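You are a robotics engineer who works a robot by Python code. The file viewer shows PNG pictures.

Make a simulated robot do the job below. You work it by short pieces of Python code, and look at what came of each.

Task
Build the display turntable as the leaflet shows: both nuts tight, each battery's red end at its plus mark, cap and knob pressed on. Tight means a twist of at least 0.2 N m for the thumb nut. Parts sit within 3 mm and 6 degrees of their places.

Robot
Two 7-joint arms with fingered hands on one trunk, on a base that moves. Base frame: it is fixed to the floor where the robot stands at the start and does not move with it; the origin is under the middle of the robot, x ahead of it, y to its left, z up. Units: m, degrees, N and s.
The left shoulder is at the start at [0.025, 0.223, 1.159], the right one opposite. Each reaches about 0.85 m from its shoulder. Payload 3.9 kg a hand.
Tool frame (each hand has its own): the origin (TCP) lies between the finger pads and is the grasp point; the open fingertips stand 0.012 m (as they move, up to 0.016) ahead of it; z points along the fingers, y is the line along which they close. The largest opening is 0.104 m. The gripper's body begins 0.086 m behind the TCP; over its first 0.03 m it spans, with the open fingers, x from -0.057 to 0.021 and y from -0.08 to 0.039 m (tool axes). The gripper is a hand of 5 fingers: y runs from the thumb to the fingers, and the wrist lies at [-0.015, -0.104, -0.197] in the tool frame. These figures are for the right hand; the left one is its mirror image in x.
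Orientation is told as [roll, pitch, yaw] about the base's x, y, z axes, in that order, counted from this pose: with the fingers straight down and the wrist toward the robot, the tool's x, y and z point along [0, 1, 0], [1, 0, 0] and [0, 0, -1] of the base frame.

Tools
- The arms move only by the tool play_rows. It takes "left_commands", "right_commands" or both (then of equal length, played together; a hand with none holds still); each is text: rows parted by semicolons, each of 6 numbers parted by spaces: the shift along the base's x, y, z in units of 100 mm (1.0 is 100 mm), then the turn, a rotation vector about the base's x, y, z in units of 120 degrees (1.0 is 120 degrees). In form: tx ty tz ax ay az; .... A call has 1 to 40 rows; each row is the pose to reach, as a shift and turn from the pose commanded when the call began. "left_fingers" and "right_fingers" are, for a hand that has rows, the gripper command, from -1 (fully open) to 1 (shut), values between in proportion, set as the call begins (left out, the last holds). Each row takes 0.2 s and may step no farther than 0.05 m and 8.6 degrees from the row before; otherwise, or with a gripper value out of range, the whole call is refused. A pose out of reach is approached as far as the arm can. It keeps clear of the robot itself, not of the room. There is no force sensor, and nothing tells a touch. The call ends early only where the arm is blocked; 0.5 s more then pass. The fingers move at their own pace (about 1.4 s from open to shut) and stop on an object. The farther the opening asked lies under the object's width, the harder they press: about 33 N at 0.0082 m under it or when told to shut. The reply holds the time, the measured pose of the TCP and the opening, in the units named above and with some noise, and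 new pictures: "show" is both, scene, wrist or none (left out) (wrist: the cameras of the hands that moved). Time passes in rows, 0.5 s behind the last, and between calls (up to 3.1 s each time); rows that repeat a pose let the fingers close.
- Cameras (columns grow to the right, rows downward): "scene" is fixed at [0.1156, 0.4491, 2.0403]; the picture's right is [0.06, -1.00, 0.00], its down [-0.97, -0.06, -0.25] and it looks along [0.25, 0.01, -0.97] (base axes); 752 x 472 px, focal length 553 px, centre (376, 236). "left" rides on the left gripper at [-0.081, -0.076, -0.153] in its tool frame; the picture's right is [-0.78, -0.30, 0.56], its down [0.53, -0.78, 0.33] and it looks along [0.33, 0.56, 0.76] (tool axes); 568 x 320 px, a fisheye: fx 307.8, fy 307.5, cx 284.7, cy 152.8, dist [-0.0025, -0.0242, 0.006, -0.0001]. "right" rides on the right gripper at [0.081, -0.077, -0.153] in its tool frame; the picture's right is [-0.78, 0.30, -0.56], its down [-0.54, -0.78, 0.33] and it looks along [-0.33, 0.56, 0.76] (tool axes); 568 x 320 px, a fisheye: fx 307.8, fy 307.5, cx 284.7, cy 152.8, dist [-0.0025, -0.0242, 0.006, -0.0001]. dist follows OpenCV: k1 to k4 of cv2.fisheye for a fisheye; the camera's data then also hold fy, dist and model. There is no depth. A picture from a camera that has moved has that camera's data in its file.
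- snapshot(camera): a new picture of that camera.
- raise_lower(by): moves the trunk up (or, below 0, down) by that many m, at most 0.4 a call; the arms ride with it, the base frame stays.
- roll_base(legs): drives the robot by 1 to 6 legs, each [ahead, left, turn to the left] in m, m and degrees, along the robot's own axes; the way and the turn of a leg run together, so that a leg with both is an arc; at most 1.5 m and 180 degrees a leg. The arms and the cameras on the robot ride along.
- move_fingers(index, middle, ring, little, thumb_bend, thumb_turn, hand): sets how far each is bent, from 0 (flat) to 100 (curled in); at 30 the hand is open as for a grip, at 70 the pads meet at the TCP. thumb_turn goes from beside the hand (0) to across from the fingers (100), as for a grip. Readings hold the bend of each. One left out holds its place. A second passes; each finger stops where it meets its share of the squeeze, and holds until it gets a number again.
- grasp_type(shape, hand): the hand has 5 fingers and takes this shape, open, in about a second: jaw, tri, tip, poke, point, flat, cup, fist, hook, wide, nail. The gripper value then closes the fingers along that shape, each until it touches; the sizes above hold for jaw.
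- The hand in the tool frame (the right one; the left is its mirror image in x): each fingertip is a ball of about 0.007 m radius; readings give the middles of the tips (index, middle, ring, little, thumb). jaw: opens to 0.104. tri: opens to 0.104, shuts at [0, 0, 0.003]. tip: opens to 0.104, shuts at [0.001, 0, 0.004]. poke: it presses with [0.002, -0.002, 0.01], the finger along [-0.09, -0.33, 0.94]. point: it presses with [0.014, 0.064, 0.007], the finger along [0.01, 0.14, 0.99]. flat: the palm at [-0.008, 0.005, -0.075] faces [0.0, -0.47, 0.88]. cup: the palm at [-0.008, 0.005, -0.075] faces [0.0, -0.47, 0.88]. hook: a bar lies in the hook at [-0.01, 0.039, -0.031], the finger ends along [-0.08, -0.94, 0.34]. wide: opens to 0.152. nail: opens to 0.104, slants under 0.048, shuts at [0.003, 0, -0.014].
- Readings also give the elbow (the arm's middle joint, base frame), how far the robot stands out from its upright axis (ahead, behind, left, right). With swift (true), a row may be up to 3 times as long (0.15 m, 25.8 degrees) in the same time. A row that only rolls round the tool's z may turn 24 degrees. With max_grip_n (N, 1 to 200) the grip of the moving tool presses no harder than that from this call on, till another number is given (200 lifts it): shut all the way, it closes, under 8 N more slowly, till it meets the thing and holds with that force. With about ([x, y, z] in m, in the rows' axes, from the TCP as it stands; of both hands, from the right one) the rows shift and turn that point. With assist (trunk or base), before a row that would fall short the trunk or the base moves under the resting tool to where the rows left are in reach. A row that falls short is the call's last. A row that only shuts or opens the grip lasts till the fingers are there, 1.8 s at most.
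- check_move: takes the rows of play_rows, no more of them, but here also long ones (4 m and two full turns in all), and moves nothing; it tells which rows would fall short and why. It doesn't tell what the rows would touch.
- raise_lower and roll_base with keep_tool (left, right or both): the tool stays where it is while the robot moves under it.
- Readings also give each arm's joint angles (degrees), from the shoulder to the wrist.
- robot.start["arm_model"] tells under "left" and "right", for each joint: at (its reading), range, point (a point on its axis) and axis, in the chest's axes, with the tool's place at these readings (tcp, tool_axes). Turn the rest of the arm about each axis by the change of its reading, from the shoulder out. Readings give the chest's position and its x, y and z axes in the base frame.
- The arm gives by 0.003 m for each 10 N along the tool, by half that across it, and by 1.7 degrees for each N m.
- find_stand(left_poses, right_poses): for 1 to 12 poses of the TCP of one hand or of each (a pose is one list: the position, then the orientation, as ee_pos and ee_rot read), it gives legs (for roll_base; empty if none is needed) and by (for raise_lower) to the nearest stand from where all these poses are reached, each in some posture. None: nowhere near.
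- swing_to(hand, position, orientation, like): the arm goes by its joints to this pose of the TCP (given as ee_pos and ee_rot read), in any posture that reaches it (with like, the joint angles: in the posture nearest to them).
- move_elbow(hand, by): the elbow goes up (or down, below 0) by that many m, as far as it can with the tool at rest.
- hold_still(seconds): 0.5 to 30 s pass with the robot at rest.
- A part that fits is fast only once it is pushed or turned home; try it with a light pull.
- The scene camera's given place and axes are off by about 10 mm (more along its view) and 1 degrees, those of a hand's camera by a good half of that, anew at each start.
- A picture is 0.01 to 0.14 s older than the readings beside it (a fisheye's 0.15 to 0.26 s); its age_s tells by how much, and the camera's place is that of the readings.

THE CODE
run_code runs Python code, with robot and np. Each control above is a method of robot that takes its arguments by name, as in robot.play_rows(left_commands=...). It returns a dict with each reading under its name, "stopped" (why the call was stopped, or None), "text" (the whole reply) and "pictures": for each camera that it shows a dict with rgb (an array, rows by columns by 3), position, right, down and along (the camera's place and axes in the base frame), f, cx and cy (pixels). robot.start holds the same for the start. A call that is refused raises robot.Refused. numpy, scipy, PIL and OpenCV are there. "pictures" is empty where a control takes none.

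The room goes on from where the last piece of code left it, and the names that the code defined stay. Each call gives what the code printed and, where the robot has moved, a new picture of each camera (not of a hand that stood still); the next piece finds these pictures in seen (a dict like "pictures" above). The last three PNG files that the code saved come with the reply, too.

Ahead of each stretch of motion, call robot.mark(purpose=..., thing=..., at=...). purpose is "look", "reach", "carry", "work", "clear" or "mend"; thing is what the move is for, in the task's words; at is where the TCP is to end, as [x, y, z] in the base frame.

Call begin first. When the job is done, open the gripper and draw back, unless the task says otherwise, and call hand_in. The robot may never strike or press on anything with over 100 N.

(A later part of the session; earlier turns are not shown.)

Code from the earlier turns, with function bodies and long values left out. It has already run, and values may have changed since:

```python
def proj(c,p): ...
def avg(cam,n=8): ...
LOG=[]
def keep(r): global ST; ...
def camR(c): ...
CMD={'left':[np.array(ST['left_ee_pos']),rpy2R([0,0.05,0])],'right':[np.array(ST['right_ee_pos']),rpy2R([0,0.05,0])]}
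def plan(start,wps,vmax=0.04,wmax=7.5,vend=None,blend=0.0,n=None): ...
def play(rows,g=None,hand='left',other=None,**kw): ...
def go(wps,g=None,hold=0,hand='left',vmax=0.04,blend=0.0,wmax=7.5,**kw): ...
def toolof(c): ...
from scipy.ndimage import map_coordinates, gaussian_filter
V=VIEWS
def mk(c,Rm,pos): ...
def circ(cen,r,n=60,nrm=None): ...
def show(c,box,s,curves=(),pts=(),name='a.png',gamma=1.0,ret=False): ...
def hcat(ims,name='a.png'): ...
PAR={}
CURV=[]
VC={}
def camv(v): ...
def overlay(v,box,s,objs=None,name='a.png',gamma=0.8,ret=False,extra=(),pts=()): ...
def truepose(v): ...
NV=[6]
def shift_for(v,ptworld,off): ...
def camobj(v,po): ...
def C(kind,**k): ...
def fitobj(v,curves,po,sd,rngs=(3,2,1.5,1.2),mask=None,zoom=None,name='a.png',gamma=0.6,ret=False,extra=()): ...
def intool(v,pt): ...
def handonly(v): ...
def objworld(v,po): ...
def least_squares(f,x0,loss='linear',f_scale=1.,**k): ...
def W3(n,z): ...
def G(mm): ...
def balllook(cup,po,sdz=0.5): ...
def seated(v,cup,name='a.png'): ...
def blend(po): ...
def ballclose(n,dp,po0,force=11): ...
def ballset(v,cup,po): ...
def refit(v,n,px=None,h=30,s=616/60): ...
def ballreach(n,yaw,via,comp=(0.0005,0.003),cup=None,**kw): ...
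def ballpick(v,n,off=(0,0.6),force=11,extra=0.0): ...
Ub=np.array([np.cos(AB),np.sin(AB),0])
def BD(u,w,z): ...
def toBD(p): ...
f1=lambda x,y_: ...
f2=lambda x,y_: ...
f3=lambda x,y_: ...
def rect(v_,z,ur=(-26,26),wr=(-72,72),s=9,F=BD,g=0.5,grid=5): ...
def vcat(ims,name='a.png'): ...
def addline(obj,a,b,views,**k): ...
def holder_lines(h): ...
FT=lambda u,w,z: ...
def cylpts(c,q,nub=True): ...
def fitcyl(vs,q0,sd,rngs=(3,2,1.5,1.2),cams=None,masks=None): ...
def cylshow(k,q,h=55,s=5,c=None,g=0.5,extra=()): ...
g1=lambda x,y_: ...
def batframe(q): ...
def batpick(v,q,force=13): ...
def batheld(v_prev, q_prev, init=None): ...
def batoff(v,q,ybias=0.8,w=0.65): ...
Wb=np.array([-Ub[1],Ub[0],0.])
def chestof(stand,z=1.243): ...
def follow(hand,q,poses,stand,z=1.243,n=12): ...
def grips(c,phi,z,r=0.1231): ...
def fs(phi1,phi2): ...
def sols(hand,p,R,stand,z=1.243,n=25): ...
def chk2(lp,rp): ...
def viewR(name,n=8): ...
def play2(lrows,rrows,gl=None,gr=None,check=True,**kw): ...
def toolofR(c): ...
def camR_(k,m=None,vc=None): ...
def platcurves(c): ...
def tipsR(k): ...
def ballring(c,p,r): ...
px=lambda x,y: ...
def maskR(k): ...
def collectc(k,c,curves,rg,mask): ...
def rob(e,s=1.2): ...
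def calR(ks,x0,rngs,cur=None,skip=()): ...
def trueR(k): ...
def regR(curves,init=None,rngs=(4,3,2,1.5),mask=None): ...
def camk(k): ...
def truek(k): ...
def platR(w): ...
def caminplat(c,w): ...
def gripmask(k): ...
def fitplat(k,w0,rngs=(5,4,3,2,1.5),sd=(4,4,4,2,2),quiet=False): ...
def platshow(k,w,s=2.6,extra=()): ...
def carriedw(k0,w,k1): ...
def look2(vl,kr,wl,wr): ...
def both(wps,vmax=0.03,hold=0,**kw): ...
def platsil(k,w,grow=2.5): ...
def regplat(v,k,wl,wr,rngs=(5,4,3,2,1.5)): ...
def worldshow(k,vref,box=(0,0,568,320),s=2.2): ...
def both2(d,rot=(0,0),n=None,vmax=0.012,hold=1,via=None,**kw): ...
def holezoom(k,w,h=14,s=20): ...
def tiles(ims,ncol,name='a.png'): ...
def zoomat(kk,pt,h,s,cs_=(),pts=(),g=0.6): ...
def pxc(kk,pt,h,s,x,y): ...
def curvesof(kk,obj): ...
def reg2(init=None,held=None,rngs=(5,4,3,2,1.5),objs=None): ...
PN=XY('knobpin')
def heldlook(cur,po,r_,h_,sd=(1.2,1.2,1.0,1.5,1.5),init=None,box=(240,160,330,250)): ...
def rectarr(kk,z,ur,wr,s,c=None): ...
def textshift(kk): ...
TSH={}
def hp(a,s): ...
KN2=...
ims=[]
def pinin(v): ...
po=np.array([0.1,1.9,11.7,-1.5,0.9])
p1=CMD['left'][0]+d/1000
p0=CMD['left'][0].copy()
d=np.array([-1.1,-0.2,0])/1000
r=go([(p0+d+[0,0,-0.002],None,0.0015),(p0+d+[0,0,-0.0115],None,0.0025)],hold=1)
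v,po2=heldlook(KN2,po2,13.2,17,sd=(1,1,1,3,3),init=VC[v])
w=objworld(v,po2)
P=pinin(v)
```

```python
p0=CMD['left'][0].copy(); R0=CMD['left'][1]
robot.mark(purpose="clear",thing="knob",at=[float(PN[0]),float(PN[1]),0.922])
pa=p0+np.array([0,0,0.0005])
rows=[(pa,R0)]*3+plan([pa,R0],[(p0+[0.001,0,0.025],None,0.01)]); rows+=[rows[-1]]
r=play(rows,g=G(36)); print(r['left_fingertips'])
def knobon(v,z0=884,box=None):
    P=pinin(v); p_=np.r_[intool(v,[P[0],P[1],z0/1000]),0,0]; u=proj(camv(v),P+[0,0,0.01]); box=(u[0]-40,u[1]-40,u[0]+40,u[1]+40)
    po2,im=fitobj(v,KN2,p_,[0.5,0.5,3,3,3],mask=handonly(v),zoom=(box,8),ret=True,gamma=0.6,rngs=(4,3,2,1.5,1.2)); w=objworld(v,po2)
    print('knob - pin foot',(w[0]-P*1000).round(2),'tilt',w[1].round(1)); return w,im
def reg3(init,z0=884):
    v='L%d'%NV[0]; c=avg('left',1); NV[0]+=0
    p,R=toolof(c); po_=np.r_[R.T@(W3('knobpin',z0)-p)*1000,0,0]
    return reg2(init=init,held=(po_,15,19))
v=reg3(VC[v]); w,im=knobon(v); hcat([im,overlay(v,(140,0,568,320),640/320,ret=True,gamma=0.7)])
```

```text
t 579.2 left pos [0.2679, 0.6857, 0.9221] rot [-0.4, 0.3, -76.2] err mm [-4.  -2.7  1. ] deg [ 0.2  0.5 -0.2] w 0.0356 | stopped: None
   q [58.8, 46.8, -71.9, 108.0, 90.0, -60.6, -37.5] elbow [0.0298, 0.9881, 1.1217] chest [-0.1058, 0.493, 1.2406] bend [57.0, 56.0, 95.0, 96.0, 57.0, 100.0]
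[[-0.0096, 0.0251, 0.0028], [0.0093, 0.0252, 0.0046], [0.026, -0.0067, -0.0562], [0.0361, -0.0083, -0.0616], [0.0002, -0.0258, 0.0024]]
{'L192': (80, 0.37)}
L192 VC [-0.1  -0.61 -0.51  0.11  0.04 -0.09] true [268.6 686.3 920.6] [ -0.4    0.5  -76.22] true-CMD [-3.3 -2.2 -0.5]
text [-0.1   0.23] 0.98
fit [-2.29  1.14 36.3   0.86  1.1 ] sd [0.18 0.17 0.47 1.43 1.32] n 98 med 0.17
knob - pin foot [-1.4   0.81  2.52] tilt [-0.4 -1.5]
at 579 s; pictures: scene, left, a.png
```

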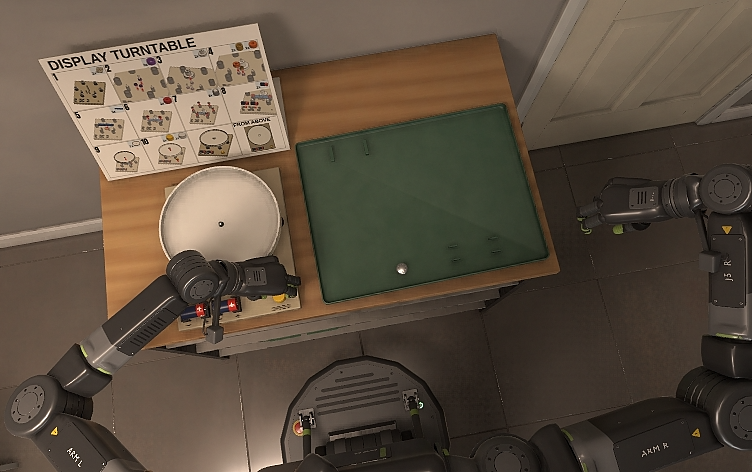

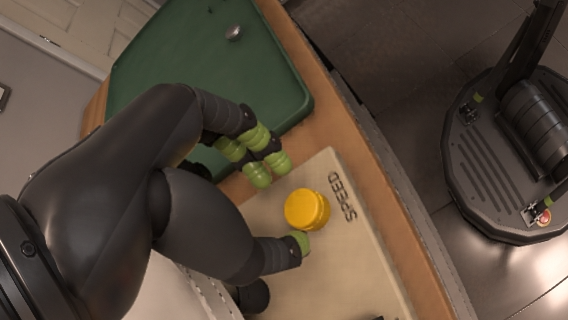

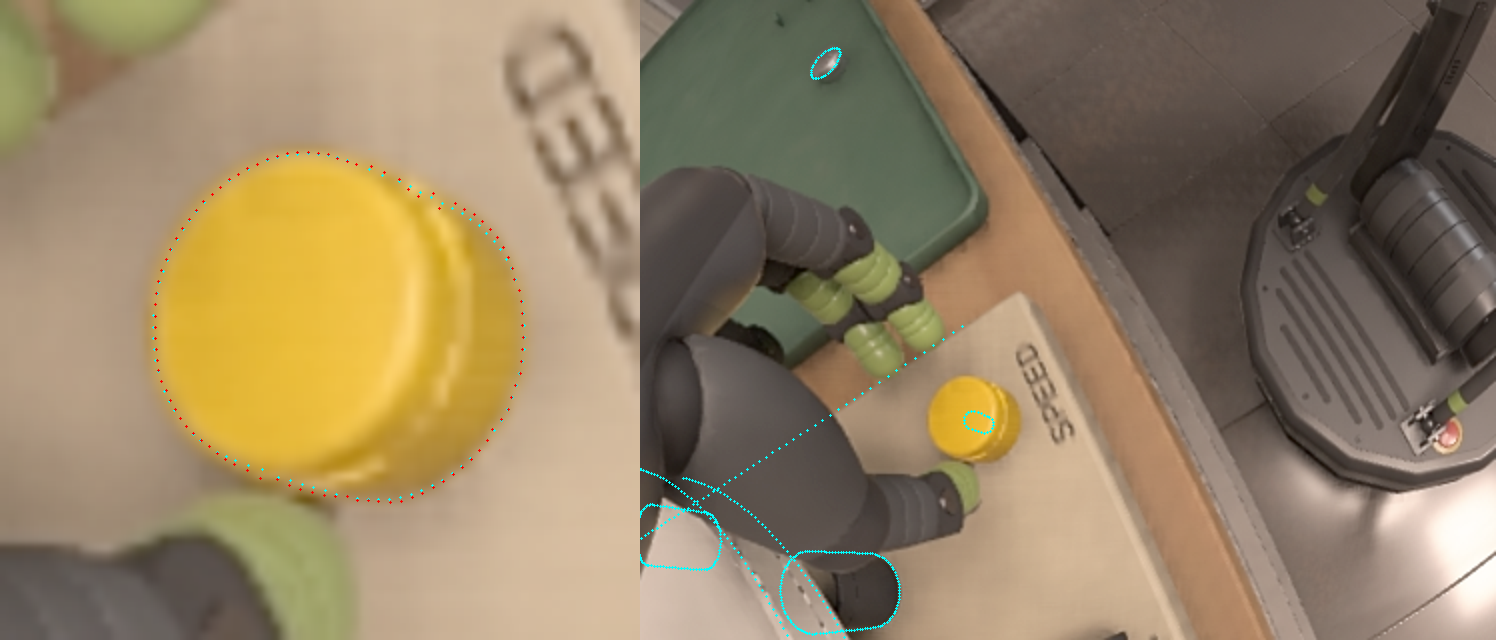

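```python
robot.mark(purpose="work",thing="knob",at=[float(PN[0]),float(PN[1]),0.908])
p0=CMD['left'][0].copy(); R0=CMD['left'][1]; dxy=R0@np.array([-1.0,0.8,0])/1000
zc=p0[2]-(0.9206-0.9098); print('contact CMD z',zc)
rows=[(p0+dxy*0.5,R0),(p0+dxy+[0,0,-0.002],R0),(p0+dxy+[0,0,-0.005],R0)]
for dz in (0.003,0.0,-0.003,-0.006,-0.008,-0.009,-0.009): rows.append((np.r_[(p0+dxy)[:2],zc+dz],R0))
r=play(rows,g=1,max_grip_n=30); print(r['left_fingertips'])
v=reg3(VC[v],882); overlay(v,(200,110,380,290),4,gamma=0.7)
```

```text
contact CMD z 0.9103136626687119
t 582.6 left pos [0.2661, 0.682, 0.9097] rot [-0.3, 0.0, -76.3] err mm [-5.  -5.4  8.4] deg [-0.1  0.3 -0.3] w 0.0 | stopped: None
   q [57.3, 46.3, -72.4, 107.1, 89.0, -59.3, -38.5] elbow [0.0278, 0.9837, 1.1153] chest [-0.1059, 0.4918, 1.2407] bend [73.0, 75.0, 100.0, 100.0, 72.0, 100.0]
[[-0.007, -0.0022, -0.0006], [0.0096, -0.0088, -0.0017], [0.0256, -0.0041, -0.0654], [0.0359, -0.0066, -0.0701], [0.0007, 0.0126, -0.004]]
{'L193': (59, 0.2)}
L193 VC [ 0.74 -0.08  1.17  0.07 -0.01 -0.11] true [266.1 683.5 908.1] [ -0.45   0.31 -76.31] true-CMD [-5.  -4.   6.8]
at 583 s; pictures: scene, left, a.png
```

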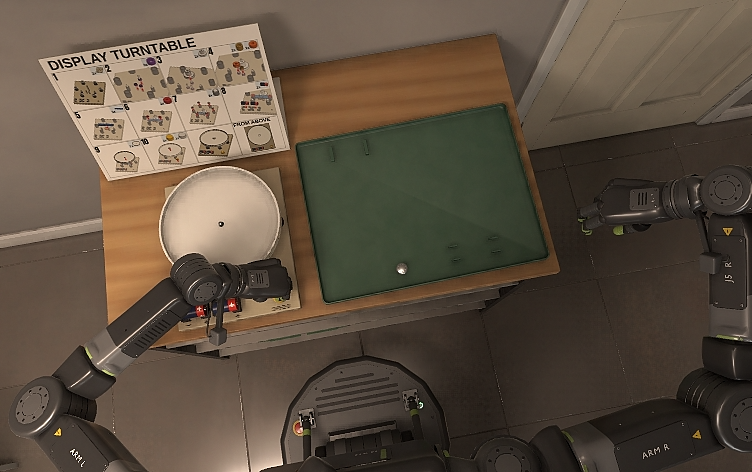

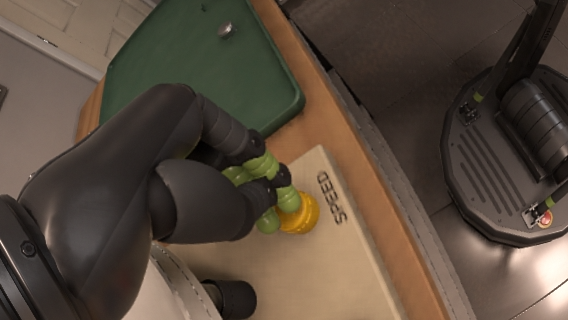

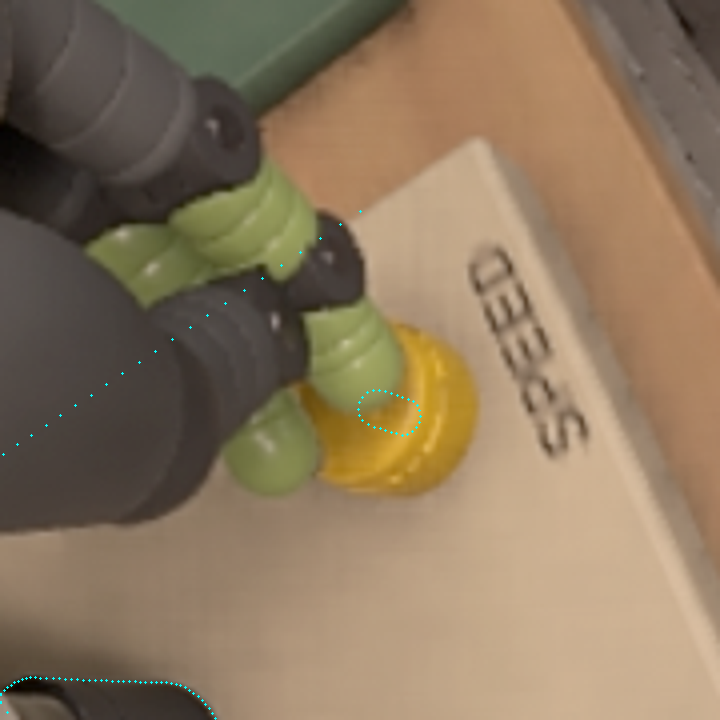

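```python
robot.mark(purpose="clear",thing="knob",at=[float(PN[0]),float(PN[1]),0.922])
pu=V['L192']['cmd'][0].copy()
r=go([(pu,None,0.006)],g=G(36),hold=2); print(r['left_fingertips'])
v=reg3(VC['L192'],882); w,im=knobon(v,882)
def knobz(v,r_=None,show_=True):
    # height of the knob with its axis held on the pin and its size left free
    P=pinin(v); c=camv(v); m=handonly(v); z=np.array([0.5,1.0])
    def cam_(z): 
        return mk(c,camR(c),(c['position']-P-[0,0,z[0]/1000])/z[1])
    for rg in (3,2,1.5,1.2):
        Pp,Nn,Tg,w=collectc(v,cam_(z),KN2,rg,m)
        z=least_squares(lambda q:rob(((proj(cam_(q),Pp)-Tg)*Nn).sum(1)*np.sqrt(w)/0.4),z).x
    e=((proj(cam_(z),Pp)-Tg)*Nn).sum(1); print(v,'mid height %.2f scale %.3f bottom %.2f'%(z[0]+8.5*z[1],z[1],z[0]),'med',np.median(np.abs(e)).round(2)); return z
for kk in ('L191','L192',v): knobz(kk)
w0_,im0=knobon('L192',882); hcat([im0,im])
```

```text
t 584.1 left pos [0.2693, 0.6845, 0.9224] rot [-0.3, 0.3, -76.2] err mm [-2.6 -3.9  1.3] deg [ 0.2  0.4 -0.2] w 0.014 | stopped: None
   q [59.9, 46.9, -72.9, 108.0, 90.5, -60.2, -37.3] elbow [0.029, 0.9888, 1.1219] chest [-0.104, 0.4931, 1.2405] bend [74.0, 76.0, 95.0, 96.0, 79.0, 100.0]
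[[-0.0075, 0.0, -0.0033], [0.0107, -0.003, -0.008], [0.0251, -0.0066, -0.0552], [0.0365, -0.0073, -0.0614], [-0.0002, 0.0104, -0.0076]]
{'L194': (82, 0.26)}
L194 VC [-0.14  1.2   0.4   0.07  0.03 -0.06] true [269.3 686.1 921.8] [ -0.45   0.44 -76.31] true-CMD [-2.6 -2.3  0.7]
text [0.13 0.39] 0.98
fit [-2.53  0.56 38.1   2.09 -0.05] sd [0.19 0.18 0.56 1.55 1.45] n 82 med 0.19
knob - pin foot [-1.26  0.9   1.89] tilt [ 1.1 -2.3]
text [-0.12  0.31] 0.99
L191 mid height 12.90 scale 1.001 bottom 4.38 med 0.26
text [-0.1   0.23] 0.98
L192 mid height 8.53 scale 1.019 bottom -0.14 med 0.29
text [0.13 0.39] 0.98
L194 mid height 8.38 scale 1.021 bottom -0.30 med 0.27
text [-0.1   0.23] 0.98
fit [-2.27  1.16 36.37  0.97  1.  ] sd [0.18 0.17 0.47 1.43 1.32] n 98 med 0.17
knob - pin foot [-1.38  0.8   2.46] tilt [-0.2 -1.6]
at 586 s; pictures: scene, left, a.png
```

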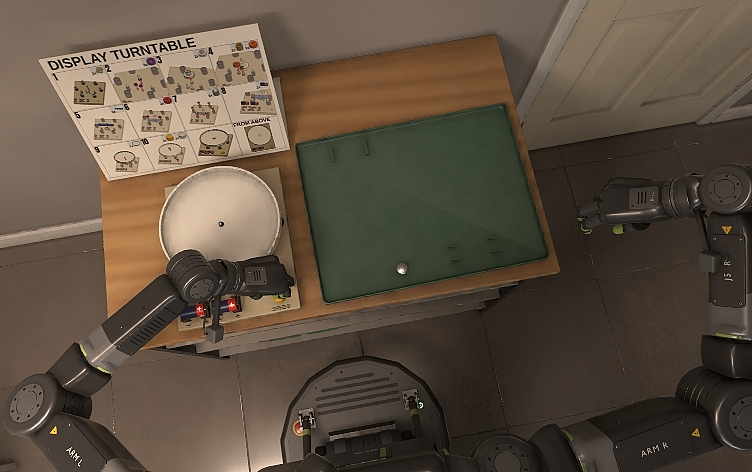

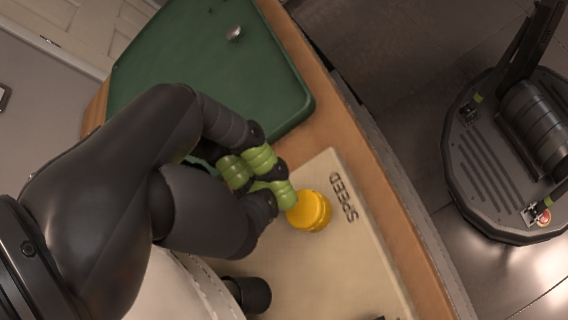

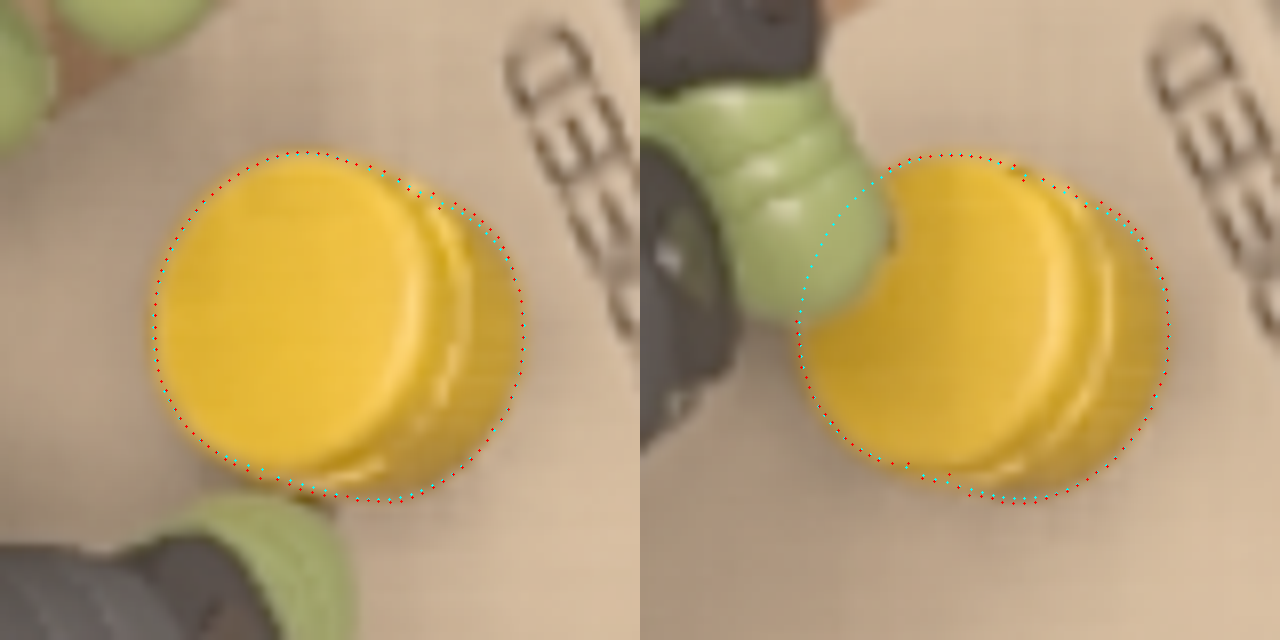

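```python
print(ST['text'])
ims=[]
for kk in ('L193','L194'):
    c=camv(kk); p,R=truepose(kk); T_=p+np.array(V[kk]['st']['left_fingertips'])@R.T
    ims.append(show(c,(170,90,340,260),4,[(ballring(c,T_[i],0.007),col) for i,col in ((0,(255,0,0)),(1,(0,255,255)),(4,(255,255,0)))],gamma=0.55,ret=True))
hcat(ims)
```

```text
time_s: 584.1
left_ee_pos: [0.2693, 0.6845, 0.9224]
left_ee_rot: [-0.3, 0.3, -76.2]
left_gripper_width: 0.014
left_shape: tri
left_bend: [74.0, 76.0, 95.0, 96.0, 79.0, 100.0]
left_fingertips: [[-0.0075, 0.0, -0.0033], [0.0107, -0.003, -0.008], [0.0251, -0.0066, -0.0552], [0.0365, -0.0073, -0.0614], [-0.0002, 0.0104, -0.0076]]
left_joint angles: [59.9, 46.9, -72.9, 108.0, 90.5, -60.2, -37.3]
left_elbow: [0.029, 0.9888, 1.1219]
right_ee_pos: [0.3874, 0.0905, 1.1216]
right_ee_rot: [-0.1, -0.1, 84.6]
right_gripper_width: 0.0368
right_shape: tri
right_bend: [56.0, 56.0, 95.0, 96.0, 56.0, 100.0]
right_fingertips: [[0.0093, 0.0241, 0.0039], [-0.0089, 0.0252, 0.0048], [-0.0259, -0.007, -0.0554], [-0.0359, -0.0084, -0.0629], [-0.0001, -0.0261, 0.0029]]
right_joint angles: [59.8, 85.8, -41.8, 79.4, -59.0, 97.1, 108.7]
right_elbow: [0.1018, -0.0201, 1.2322]
left joints allow a turn about the tool's z of: [160.0, -170.0]
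trunk travel left (down, up): [-0.354, 0.037]
robot x, y, heading: [-0.0756, 0.5009, 13.4]
stands out: [0.45, 0.332, 0.52, 0.665]
chest position: [-0.104, 0.4931, 1.2405]
chest axes: [[0.9723, 0.2335, -0.0067], [-0.2335, 0.9723, 0.0013], [0.0069, 0.0003, 1.0]]
at 586 s; pictures: a.png
```

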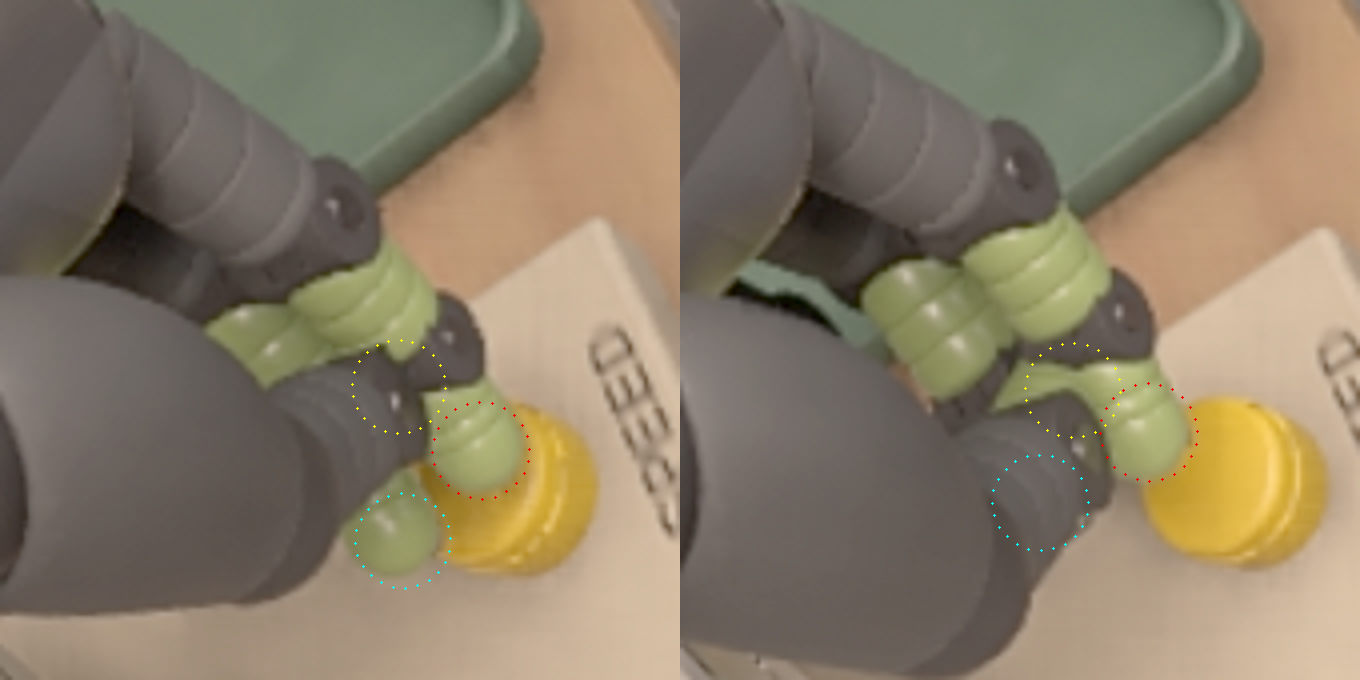

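```python
c=avg('left',2); print(c['t'],c.get('age_s')); show(c,(170,90,340,260),4,gamma=0.55)
```

```text
None 0.186
at 588 s; pictures: a.png
```

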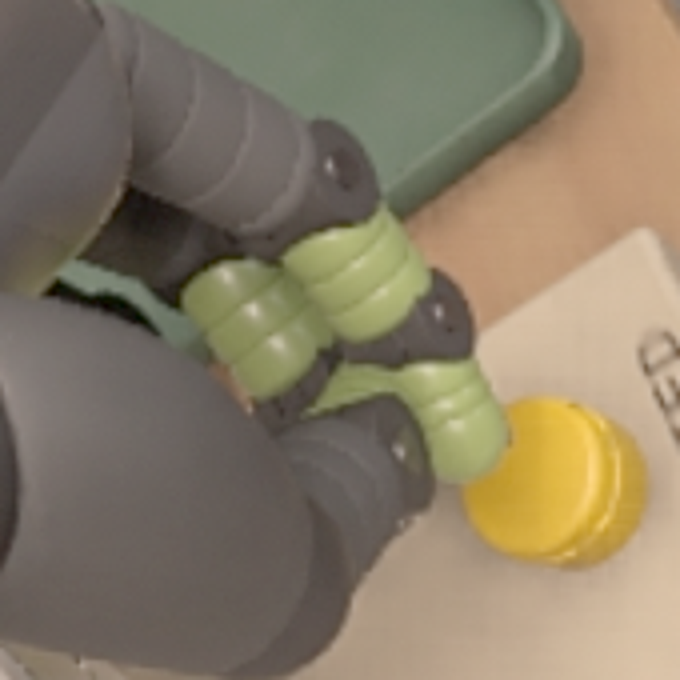

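```python
robot.mark(purpose="mend",thing="crossed fingers",at=[float(PN[0]),float(PN[1]),0.93])
p0=CMD['left'][0].copy()
r=go([(p0+[0,0,0.008],None,0.004)],g=G(64),hold=2,max_grip_n=200); print(r['left_fingertips'])
```

```text
t 589.8 left pos [0.2679, 0.6853, 0.9307] rot [-0.3, 0.3, -76.2] err mm [-4.  -3.1  1.6] deg [ 0.2  0.4 -0.2] w 0.0178 | stopped: None
   q [60.4, 47.3, -72.5, 108.9, 90.9, -60.8, -36.7] elbow [0.0299, 0.99, 1.128] chest [-0.1041, 0.4931, 1.2405] bend [74.0, 76.0, 95.0, 96.0, 80.0, 100.0]
[[-0.0069, 0.0002, -0.0044], [0.0091, -0.0002, -0.0088], [0.0251, -0.0066, -0.0552], [0.0365, -0.0073, -0.0614], [0.0014, 0.0094, -0.0077]]
at 590 s; pictures: scene, left
```

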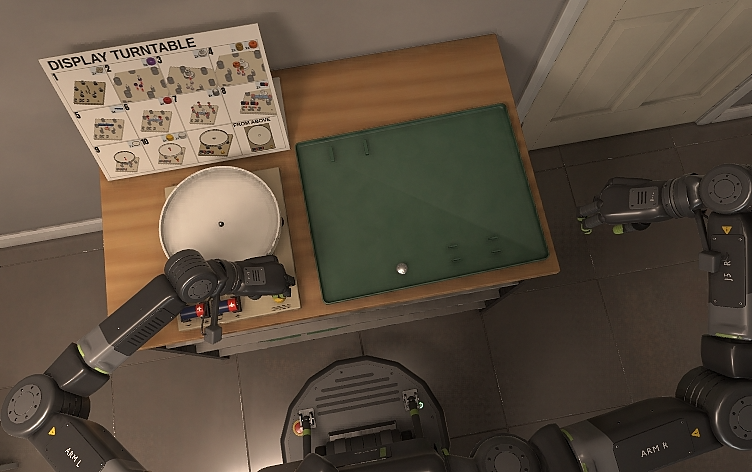

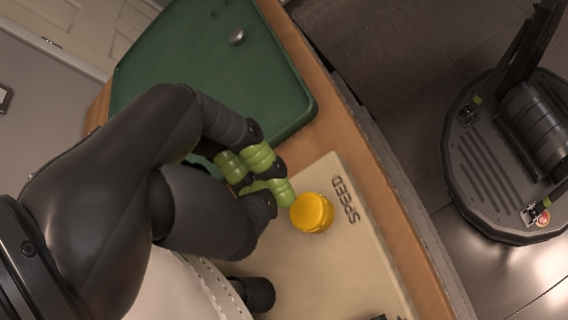

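```python
r=keep(robot.move_fingers(hand='left',middle=50,thumb_turn=82)); print(r['left_bend'],r['left_fingertips'],r['stopped'])
c=avg('left',2); show(c,(170,90,340,260),4,gamma=0.55)
```

```text
[74.0, 76.0, 95.0, 96.0, 80.0, 100.0] [[-0.006, 0.0, -0.0045], [0.0108, -0.0009, -0.0093], [0.0251, -0.0066, -0.0552], [0.0365, -0.0073, -0.0614], [0.0013, 0.0092, -0.0081]] None
at 593 s; pictures: scene, left, a.png
```

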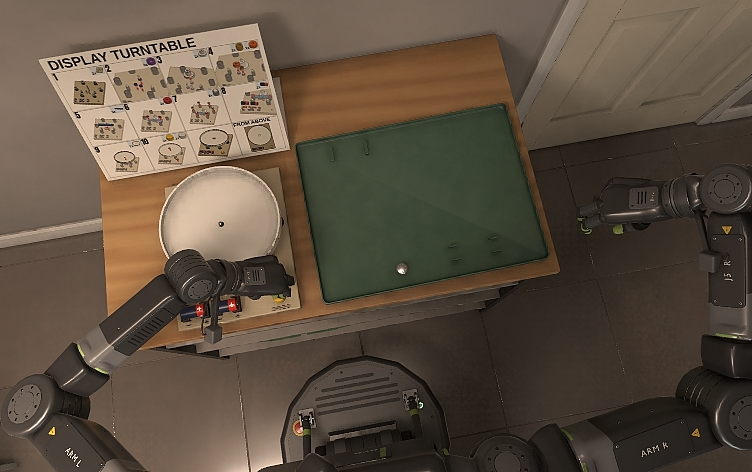

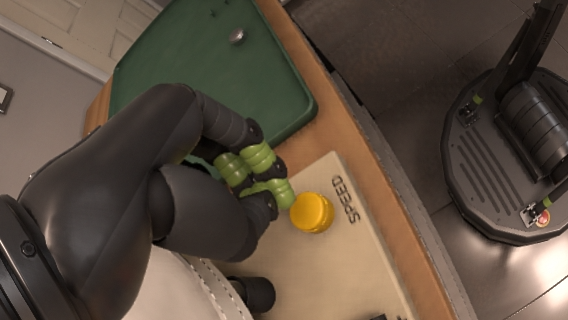

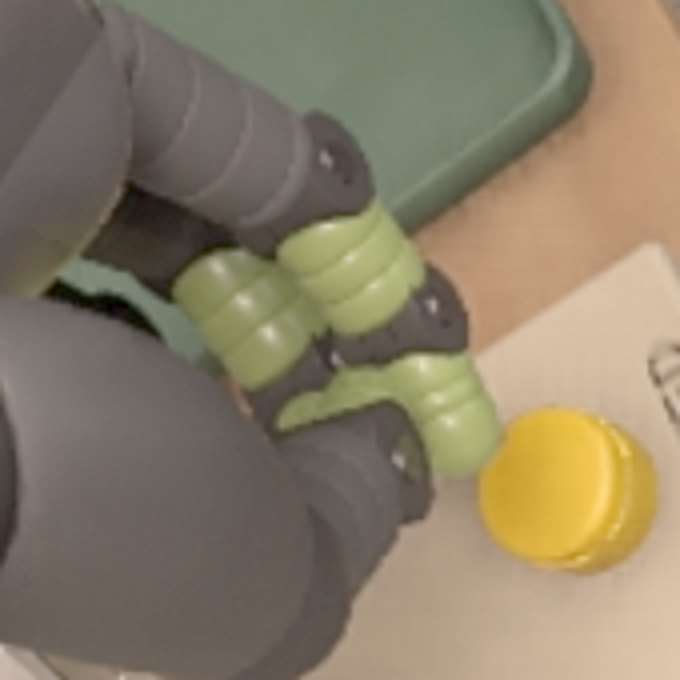

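```python
r=keep(robot.move_fingers(hand='left',index=92,middle=92,thumb_turn=100)); print(r['left_bend'],r['left_fingertips'],r['stopped'])
c=avg('left',2); show(c,(170,90,340,260),4,gamma=0.55)
```

```text
[78.0, 79.0, 95.0, 96.0, 65.0, 100.0] [[-0.0056, -0.0089, -0.0093], [0.0103, -0.01, -0.0141], [0.0251, -0.0066, -0.0552], [0.0365, -0.0073, -0.0614], [0.0008, 0.0028, -0.007]] None
at 594 s; pictures: scene, a.png
```

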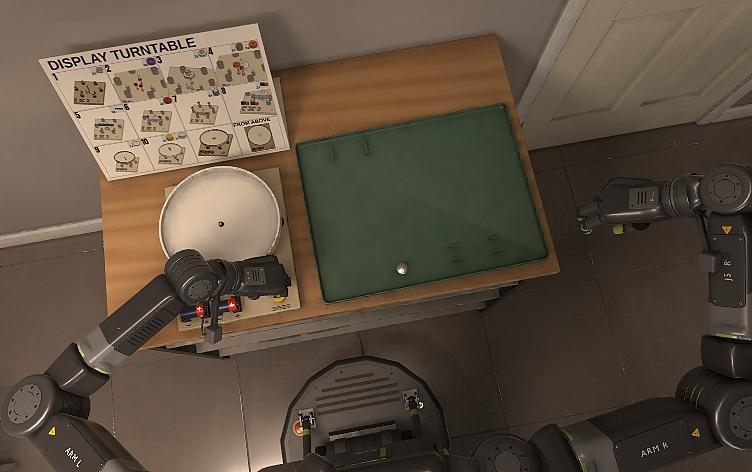

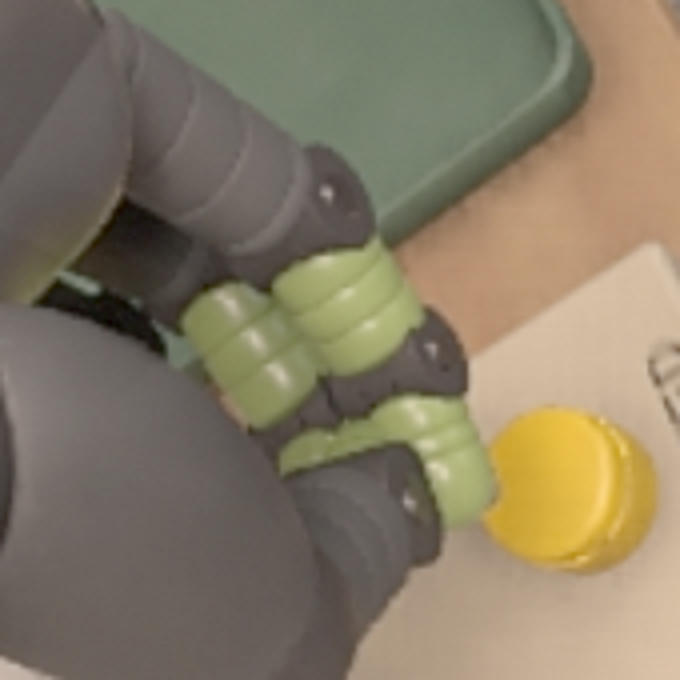

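```python
r=keep(robot.move_fingers(hand='left',index=95,middle=95)); print(r['left_bend'],r['left_fingertips'],r['stopped'])
ft=np.array(r['left_fingertips'])
c=avg('left',2); show(c,(170,90,340,260),4,gamma=0.55)
```

```text
[78.0, 79.0, 95.0, 96.0, 64.0, 100.0] [[-0.0056, -0.0089, -0.0093], [0.0103, -0.01, -0.0141], [0.0251, -0.0066, -0.0552], [0.0365, -0.0073, -0.0614], [0.001, 0.0018, -0.0065]] None
at 595 s; pictures: scene, a.png
```

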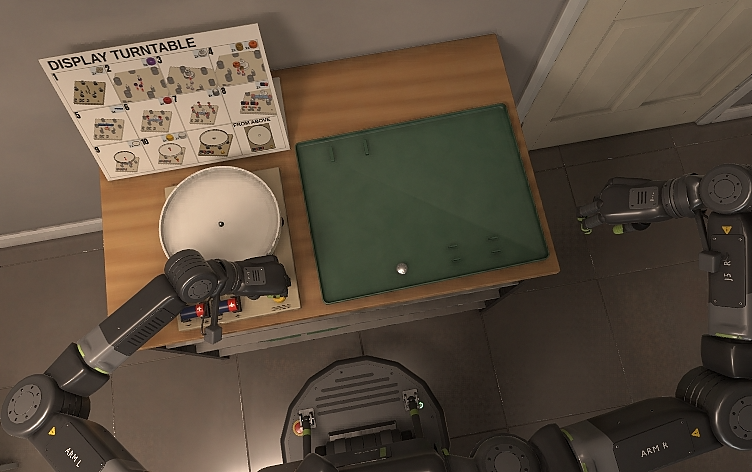

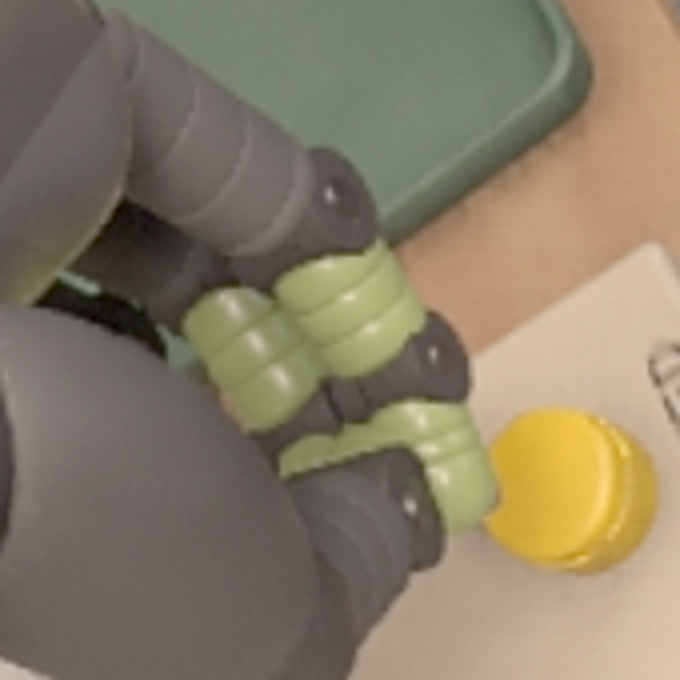

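```python
r=keep(robot.grasp_type(shape='cup',hand='left')); print(r['left_bend'],r['left_fingertips'],r['stopped'],r['left_gripper_width'])
c=avg('left',2); show(c,(150,50,380,280),3,gamma=0.55)
```

```text
[0.0, 0.0, 2.0, 10.0, 71.0, 36.0] [[-0.0216, 0.0951, -0.0236], [0.0083, 0.1061, -0.0199], [0.0373, 0.0948, -0.0212], [0.0614, 0.0683, -0.0297], [-0.0535, 0.0371, -0.0312]] None 0.0512
at 596 s; pictures: scene, left, a.png
```

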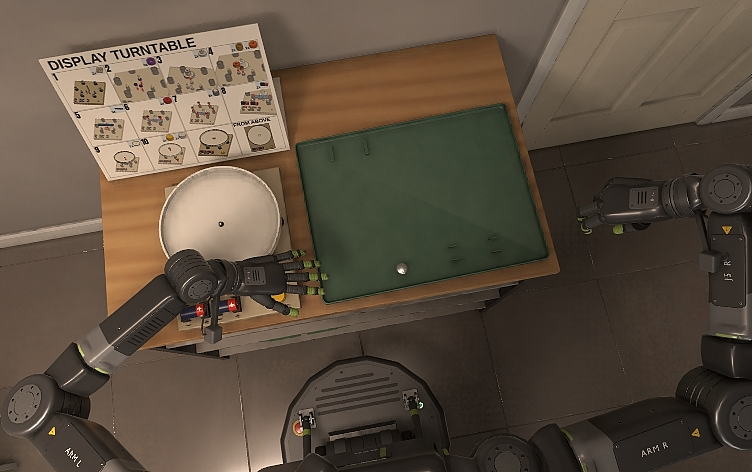

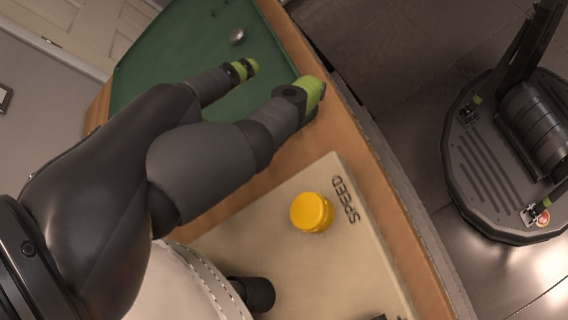

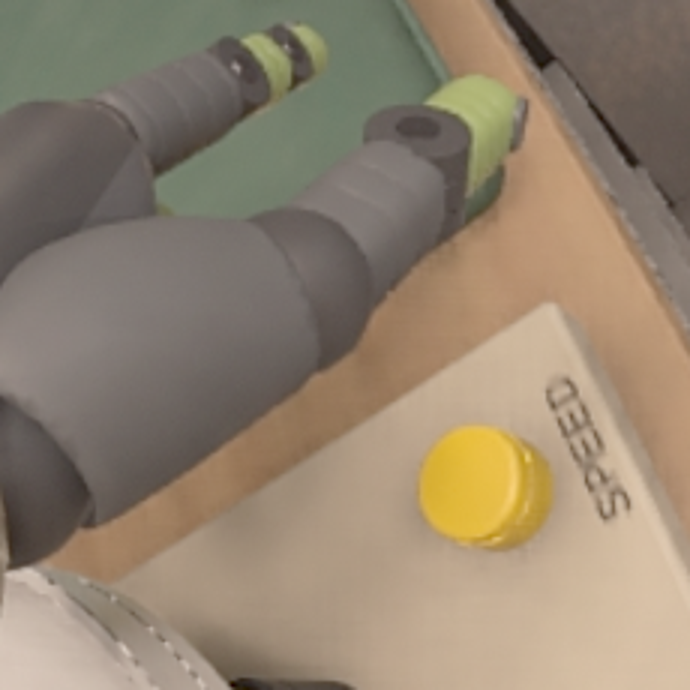

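```python
seen_=set()
for l in LOG:
    if l.get('left_shape')=='nail':
        ft=np.array(l['left_fingertips'])*1000; key=(round(l['left_gripper_width'],3))
        if key in seen_: continue
        seen_.add(key); print(l['time_s'],'w',l['left_gripper_width'],'z',l['left_ee_pos'][2],'index',ft[0],'middle',ft[1],'thumb',ft[4],l['left_bend'])
print([kk for kk in V if kk[0]=='L' and V[kk].get('st',{}).get('left_shape')=='nail'])
print({kk:round(PAR[kk],2) for kk in PAR if kk.startswith(('sp_','br_','or_','brass_','orange_'))})
```

```text
10.7 w 0.1035 z 1.0808 index [ 0.8 57.7  3.1] middle [  9.   -2.7 -45.3] thumb [  0.8 -58.9   2.8] [30.0, 92.0, 94.0, 93.0, 30.0, 97.0]
13.4 w 0.0306 z 0.9687 index [ -2.1  23.  -14.7] middle [  8.8  -3.9 -47. ] thumb [ -2.9 -22.9 -13.8] [70.0, 93.0, 95.0, 96.0, 50.0, 100.0]
14.8 w 0.0269 z 0.8713 index [ -2.1  20.7 -13.8] middle [  8.8  -3.9 -47. ] thumb [ -1.5 -20.6 -15.4] [71.0, 93.0, 95.0, 96.0, 50.0, 100.0]
18.7 w 0.0159 z 0.8564 index [ -2.7  13.2 -12.9] middle [  9.3  -4.2 -48.1] thumb [ -2.  -15.5 -14.8] [74.0, 93.0, 95.0, 96.0, 50.0, 100.0]
22.5 w 0.0113 z 0.9512 index [ -3.4  11.9 -13.7] middle [  8.6  -4.  -52.8] thumb [ -2.  -13.6 -15.4] [74.0, 97.0, 99.0, 100.0, 50.0, 100.0]
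24.2 w 0.0118 z 0.932 index [ -3.4  11.9 -13.7] middle [  8.6  -4.  -52.8] thumb [ -2.  -13.6 -15.4] [74.0, 97.0, 99.0, 100.0, 50.0, 100.0]
35.0 w 0.0098 z 0.9197 index [ -3.1  10.9 -14.4] middle [  7.6  -2.6 -56.9] thumb [ -2.8 -13.5 -14.7] [74.0, 99.0, 100.0, 100.0, 50.0, 100.0]
42.8 w 0.026 z 0.8595 index [ -1.9  19.1 -14.4] middle [  7.9  -4.2 -47.3] thumb [ -3.2 -20.7 -14.9] [72.0, 93.0, 95.0, 96.0, 50.0, 100.0]
44.0 w 0.0131 z 0.8566 index [ -3.8  11.7 -15.4] middle [  7.3  -4.2 -49.9] thumb [ -2.9 -15.1 -15.9] [74.0, 95.0, 97.0, 98.0, 50.0, 100.0]
['L4b', 'L5', 'L6', 'L7', 'L8', 'L9', 'L10', 'L11', 'L12', 'L13', 'L14', 'L15', 'L16', 'L17', 'L18', 'L19', 'L20', 'L21', 'L22', 'L23']
{'sp_r': np.float64(7.92), 'sp_ri': np.float64(4.53), 'sp_z': np.float64(870.89), 'or_r': np.float64(16.04), 'or_ri': np.float64(4.63), 'or_z': np.float64(876.0), 'br_r': np.float64(8.84), 'br_ri': np.float64(4.48), 'br_z': np.float64(875.97), 'brass_x': np.float64(585.1), 'brass_y': np.float64(567.13), 'orange_x': np.float64(415.33), 'orange_y': np.float64(162.57)}
at 596 s; pictures: none, as the robot has not moved
```

```python
robot.mark(purpose="reach",thing="knob",at=[float(PN[0]),float(PN[1]),0.896])
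r=keep(robot.grasp_type(shape='tri',hand='left')); print(r['left_fingertips'])
R0=CMD['left'][1]; p0=CMD['left'][0].copy()
# L194: true-CMD and knob place are known; aim the knob at tool (0,1.5,14.5)
d=shift_for('L194',W3('knobpin','zb'),np.array([0,1.5,14.5])/1000); pg=V['L194']['cmd'][0]+d; print(d,pg)
rows=[(p0,R0)]*2+plan([p0,R0],[(pg+[0,0,0.012],None,0.008),(pg,None,0.006)])
r=play(rows,g=G(37)); print(r['left_fingertips'])
v=reg3(VC['L194'],882); P=pinin(v); print('pin foot in tool',intool(v,P).round(2)); z_a=knobz(v); w,im=knobon(v,882); im.save('a.png')
```

```text
[[-0.0084, 0.0584, 0.0036], [0.0076, 0.0631, 0.0036], [0.0248, -0.007, -0.0499], [0.0374, -0.0078, -0.0552], [-0.004, -0.0555, 0.003]]
[-0.0017 -0.0008 -0.0255] [0.2702 0.6877 0.8956]
t 600.0 left pos [0.269, 0.6852, 0.8973] rot [-0.3, 0.3, -76.2] err mm [-1.2 -2.5  1.7] deg [ 0.2  0.4 -0.2] w 0.0369 | stopped: None
   q [57.2, 46.3, -73.7, 106.3, 88.9, -58.1, -39.4] elbow [0.0307, 0.9846, 1.1132] chest [-0.1041, 0.493, 1.2405] bend [56.0, 56.0, 95.0, 96.0, 55.0, 100.0]
[[-0.0092, 0.0255, 0.0045], [0.009, 0.0255, 0.0038], [0.0244, -0.0075, -0.0545], [0.0359, -0.0076, -0.062], [-0.0001, -0.0265, 0.0027]]
{'L195': (45, 0.13)}
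L195 VC [ 0.15  0.41  0.92 -0.04 -0.01 -0.02] true [268.2 686.  896.2] [ -0.44   0.41 -76.14] true-CMD [-1.9 -1.7  0.5]
text [0.42 0.17] 0.99
pin foot in tool [-0.38  1.87 14.37]
text [0.42 0.17] 0.99
L195 mid height 8.60 scale 1.019 bottom -0.06 med 0.3
text [0.42 0.17] 0.99
fit [-1.51  1.29 12.33 -1.53  1.  ] sd [0.16 0.18 0.31 1.15 1.11] n 100 med 0.12
knob - pin foot [-1.22  0.28  2.05] tilt [-0.8  0.9]
at 600 s; pictures: scene, left, a.png
```

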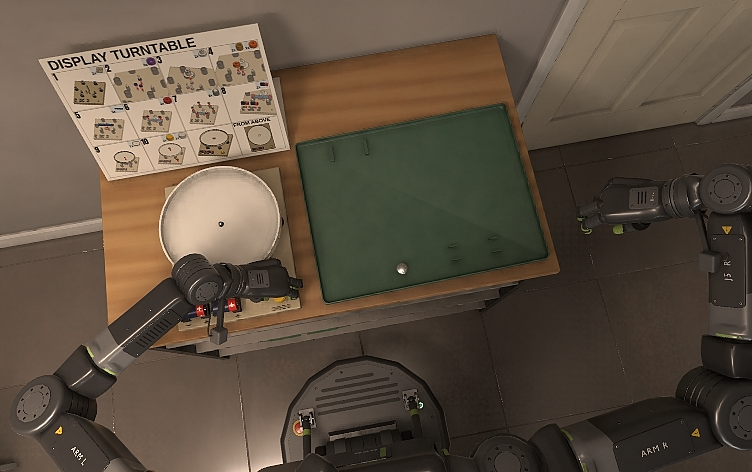

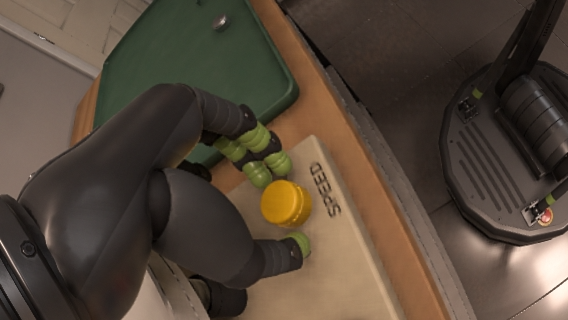

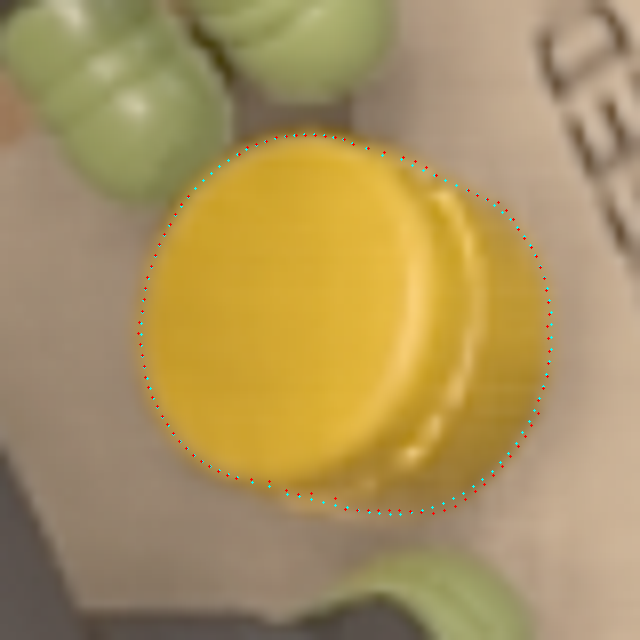

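```python
robot.mark(purpose="work",thing="knob",at=[float(PN[0]),float(PN[1]),0.901])
p0=CMD['left'][0].copy()
r=play([(p0,R0)]*1,g=1,max_grip_n=4); print(r['left_fingertips'])
r=go([(p0+[0,0,0.006],None,0.002)],hold=1); print(r['left_fingertips'])
v=reg3(VC[v],882); P=pinin(v); print('pin foot in tool',intool(v,P).round(2)); z_b=knobz(v); w,im=knobon(v,882); im.save('a.png')
```

```text
t 601.4 left pos [0.2679, 0.6834, 0.897] rot [-0.3, 0.2, -76.2] err mm [-2.3 -4.3  1.4] deg [ 0.1  0.3 -0.2] w 0.0216 | stopped: None
   q [57.1, 46.3, -73.7, 106.3, 88.9, -58.1, -39.4] elbow [0.0307, 0.9846, 1.1132] chest [-0.1041, 0.4926, 1.2405] bend [61.0, 62.0, 97.0, 98.0, 60.0, 100.0]
[[-0.0093, 0.0174, 0.004], [0.0093, 0.0169, 0.0047], [0.0254, -0.0078, -0.059], [0.0369, -0.0079, -0.0646], [-0.0001, -0.0204, 0.003]]
t 602.7 left pos [0.2693, 0.6852, 0.8994] rot [-0.4, 0.4, -76.1] err mm [-0.9 -2.5 -2.2] deg [ 0.3  0.5 -0.1] w 0.0211 | stopped: None
   q [57.4, 46.6, -73.5, 107.0, 88.9, -58.5, -38.7] elbow [0.0293, 0.9866, 1.1154] chest [-0.1036, 0.4927, 1.2405] bend [62.0, 62.0, 100.0, 100.0, 60.0, 100.0]
[[-0.0095, 0.0167, 0.0057], [0.007, 0.017, 0.004], [0.0258, -0.0048, -0.062], [0.0364, -0.0058, -0.0679], [-0.0001, -0.0186, 0.0024]]
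{'L196': (45, 0.18)}
L196 VC [-0.39  0.58 -0.36  0.05  0.02 -0.03] true [266.6 685.4 899.8] [ -0.45   0.55 -76.22] true-CMD [-3.5 -2.3 -1.9]
text [-0.4   0.09] 0.99
pin foot in tool [ 0.55  1.81 17.94]
text [-0.4   0.09] 0.99
L196 mid height 8.57 scale 1.022 bottom -0.12 med 0.23
text [-0.4   0.09] 0.99
fit [-0.84  0.95 15.23 -2.43  1.19] sd [0.16 0.21 0.37 1.4  1.27] n 87 med 0.18
knob - pin foot [-1.54  0.49  2.73] tilt [-1.2  1.7]
at 603 s; pictures: scene, left, a.png
```

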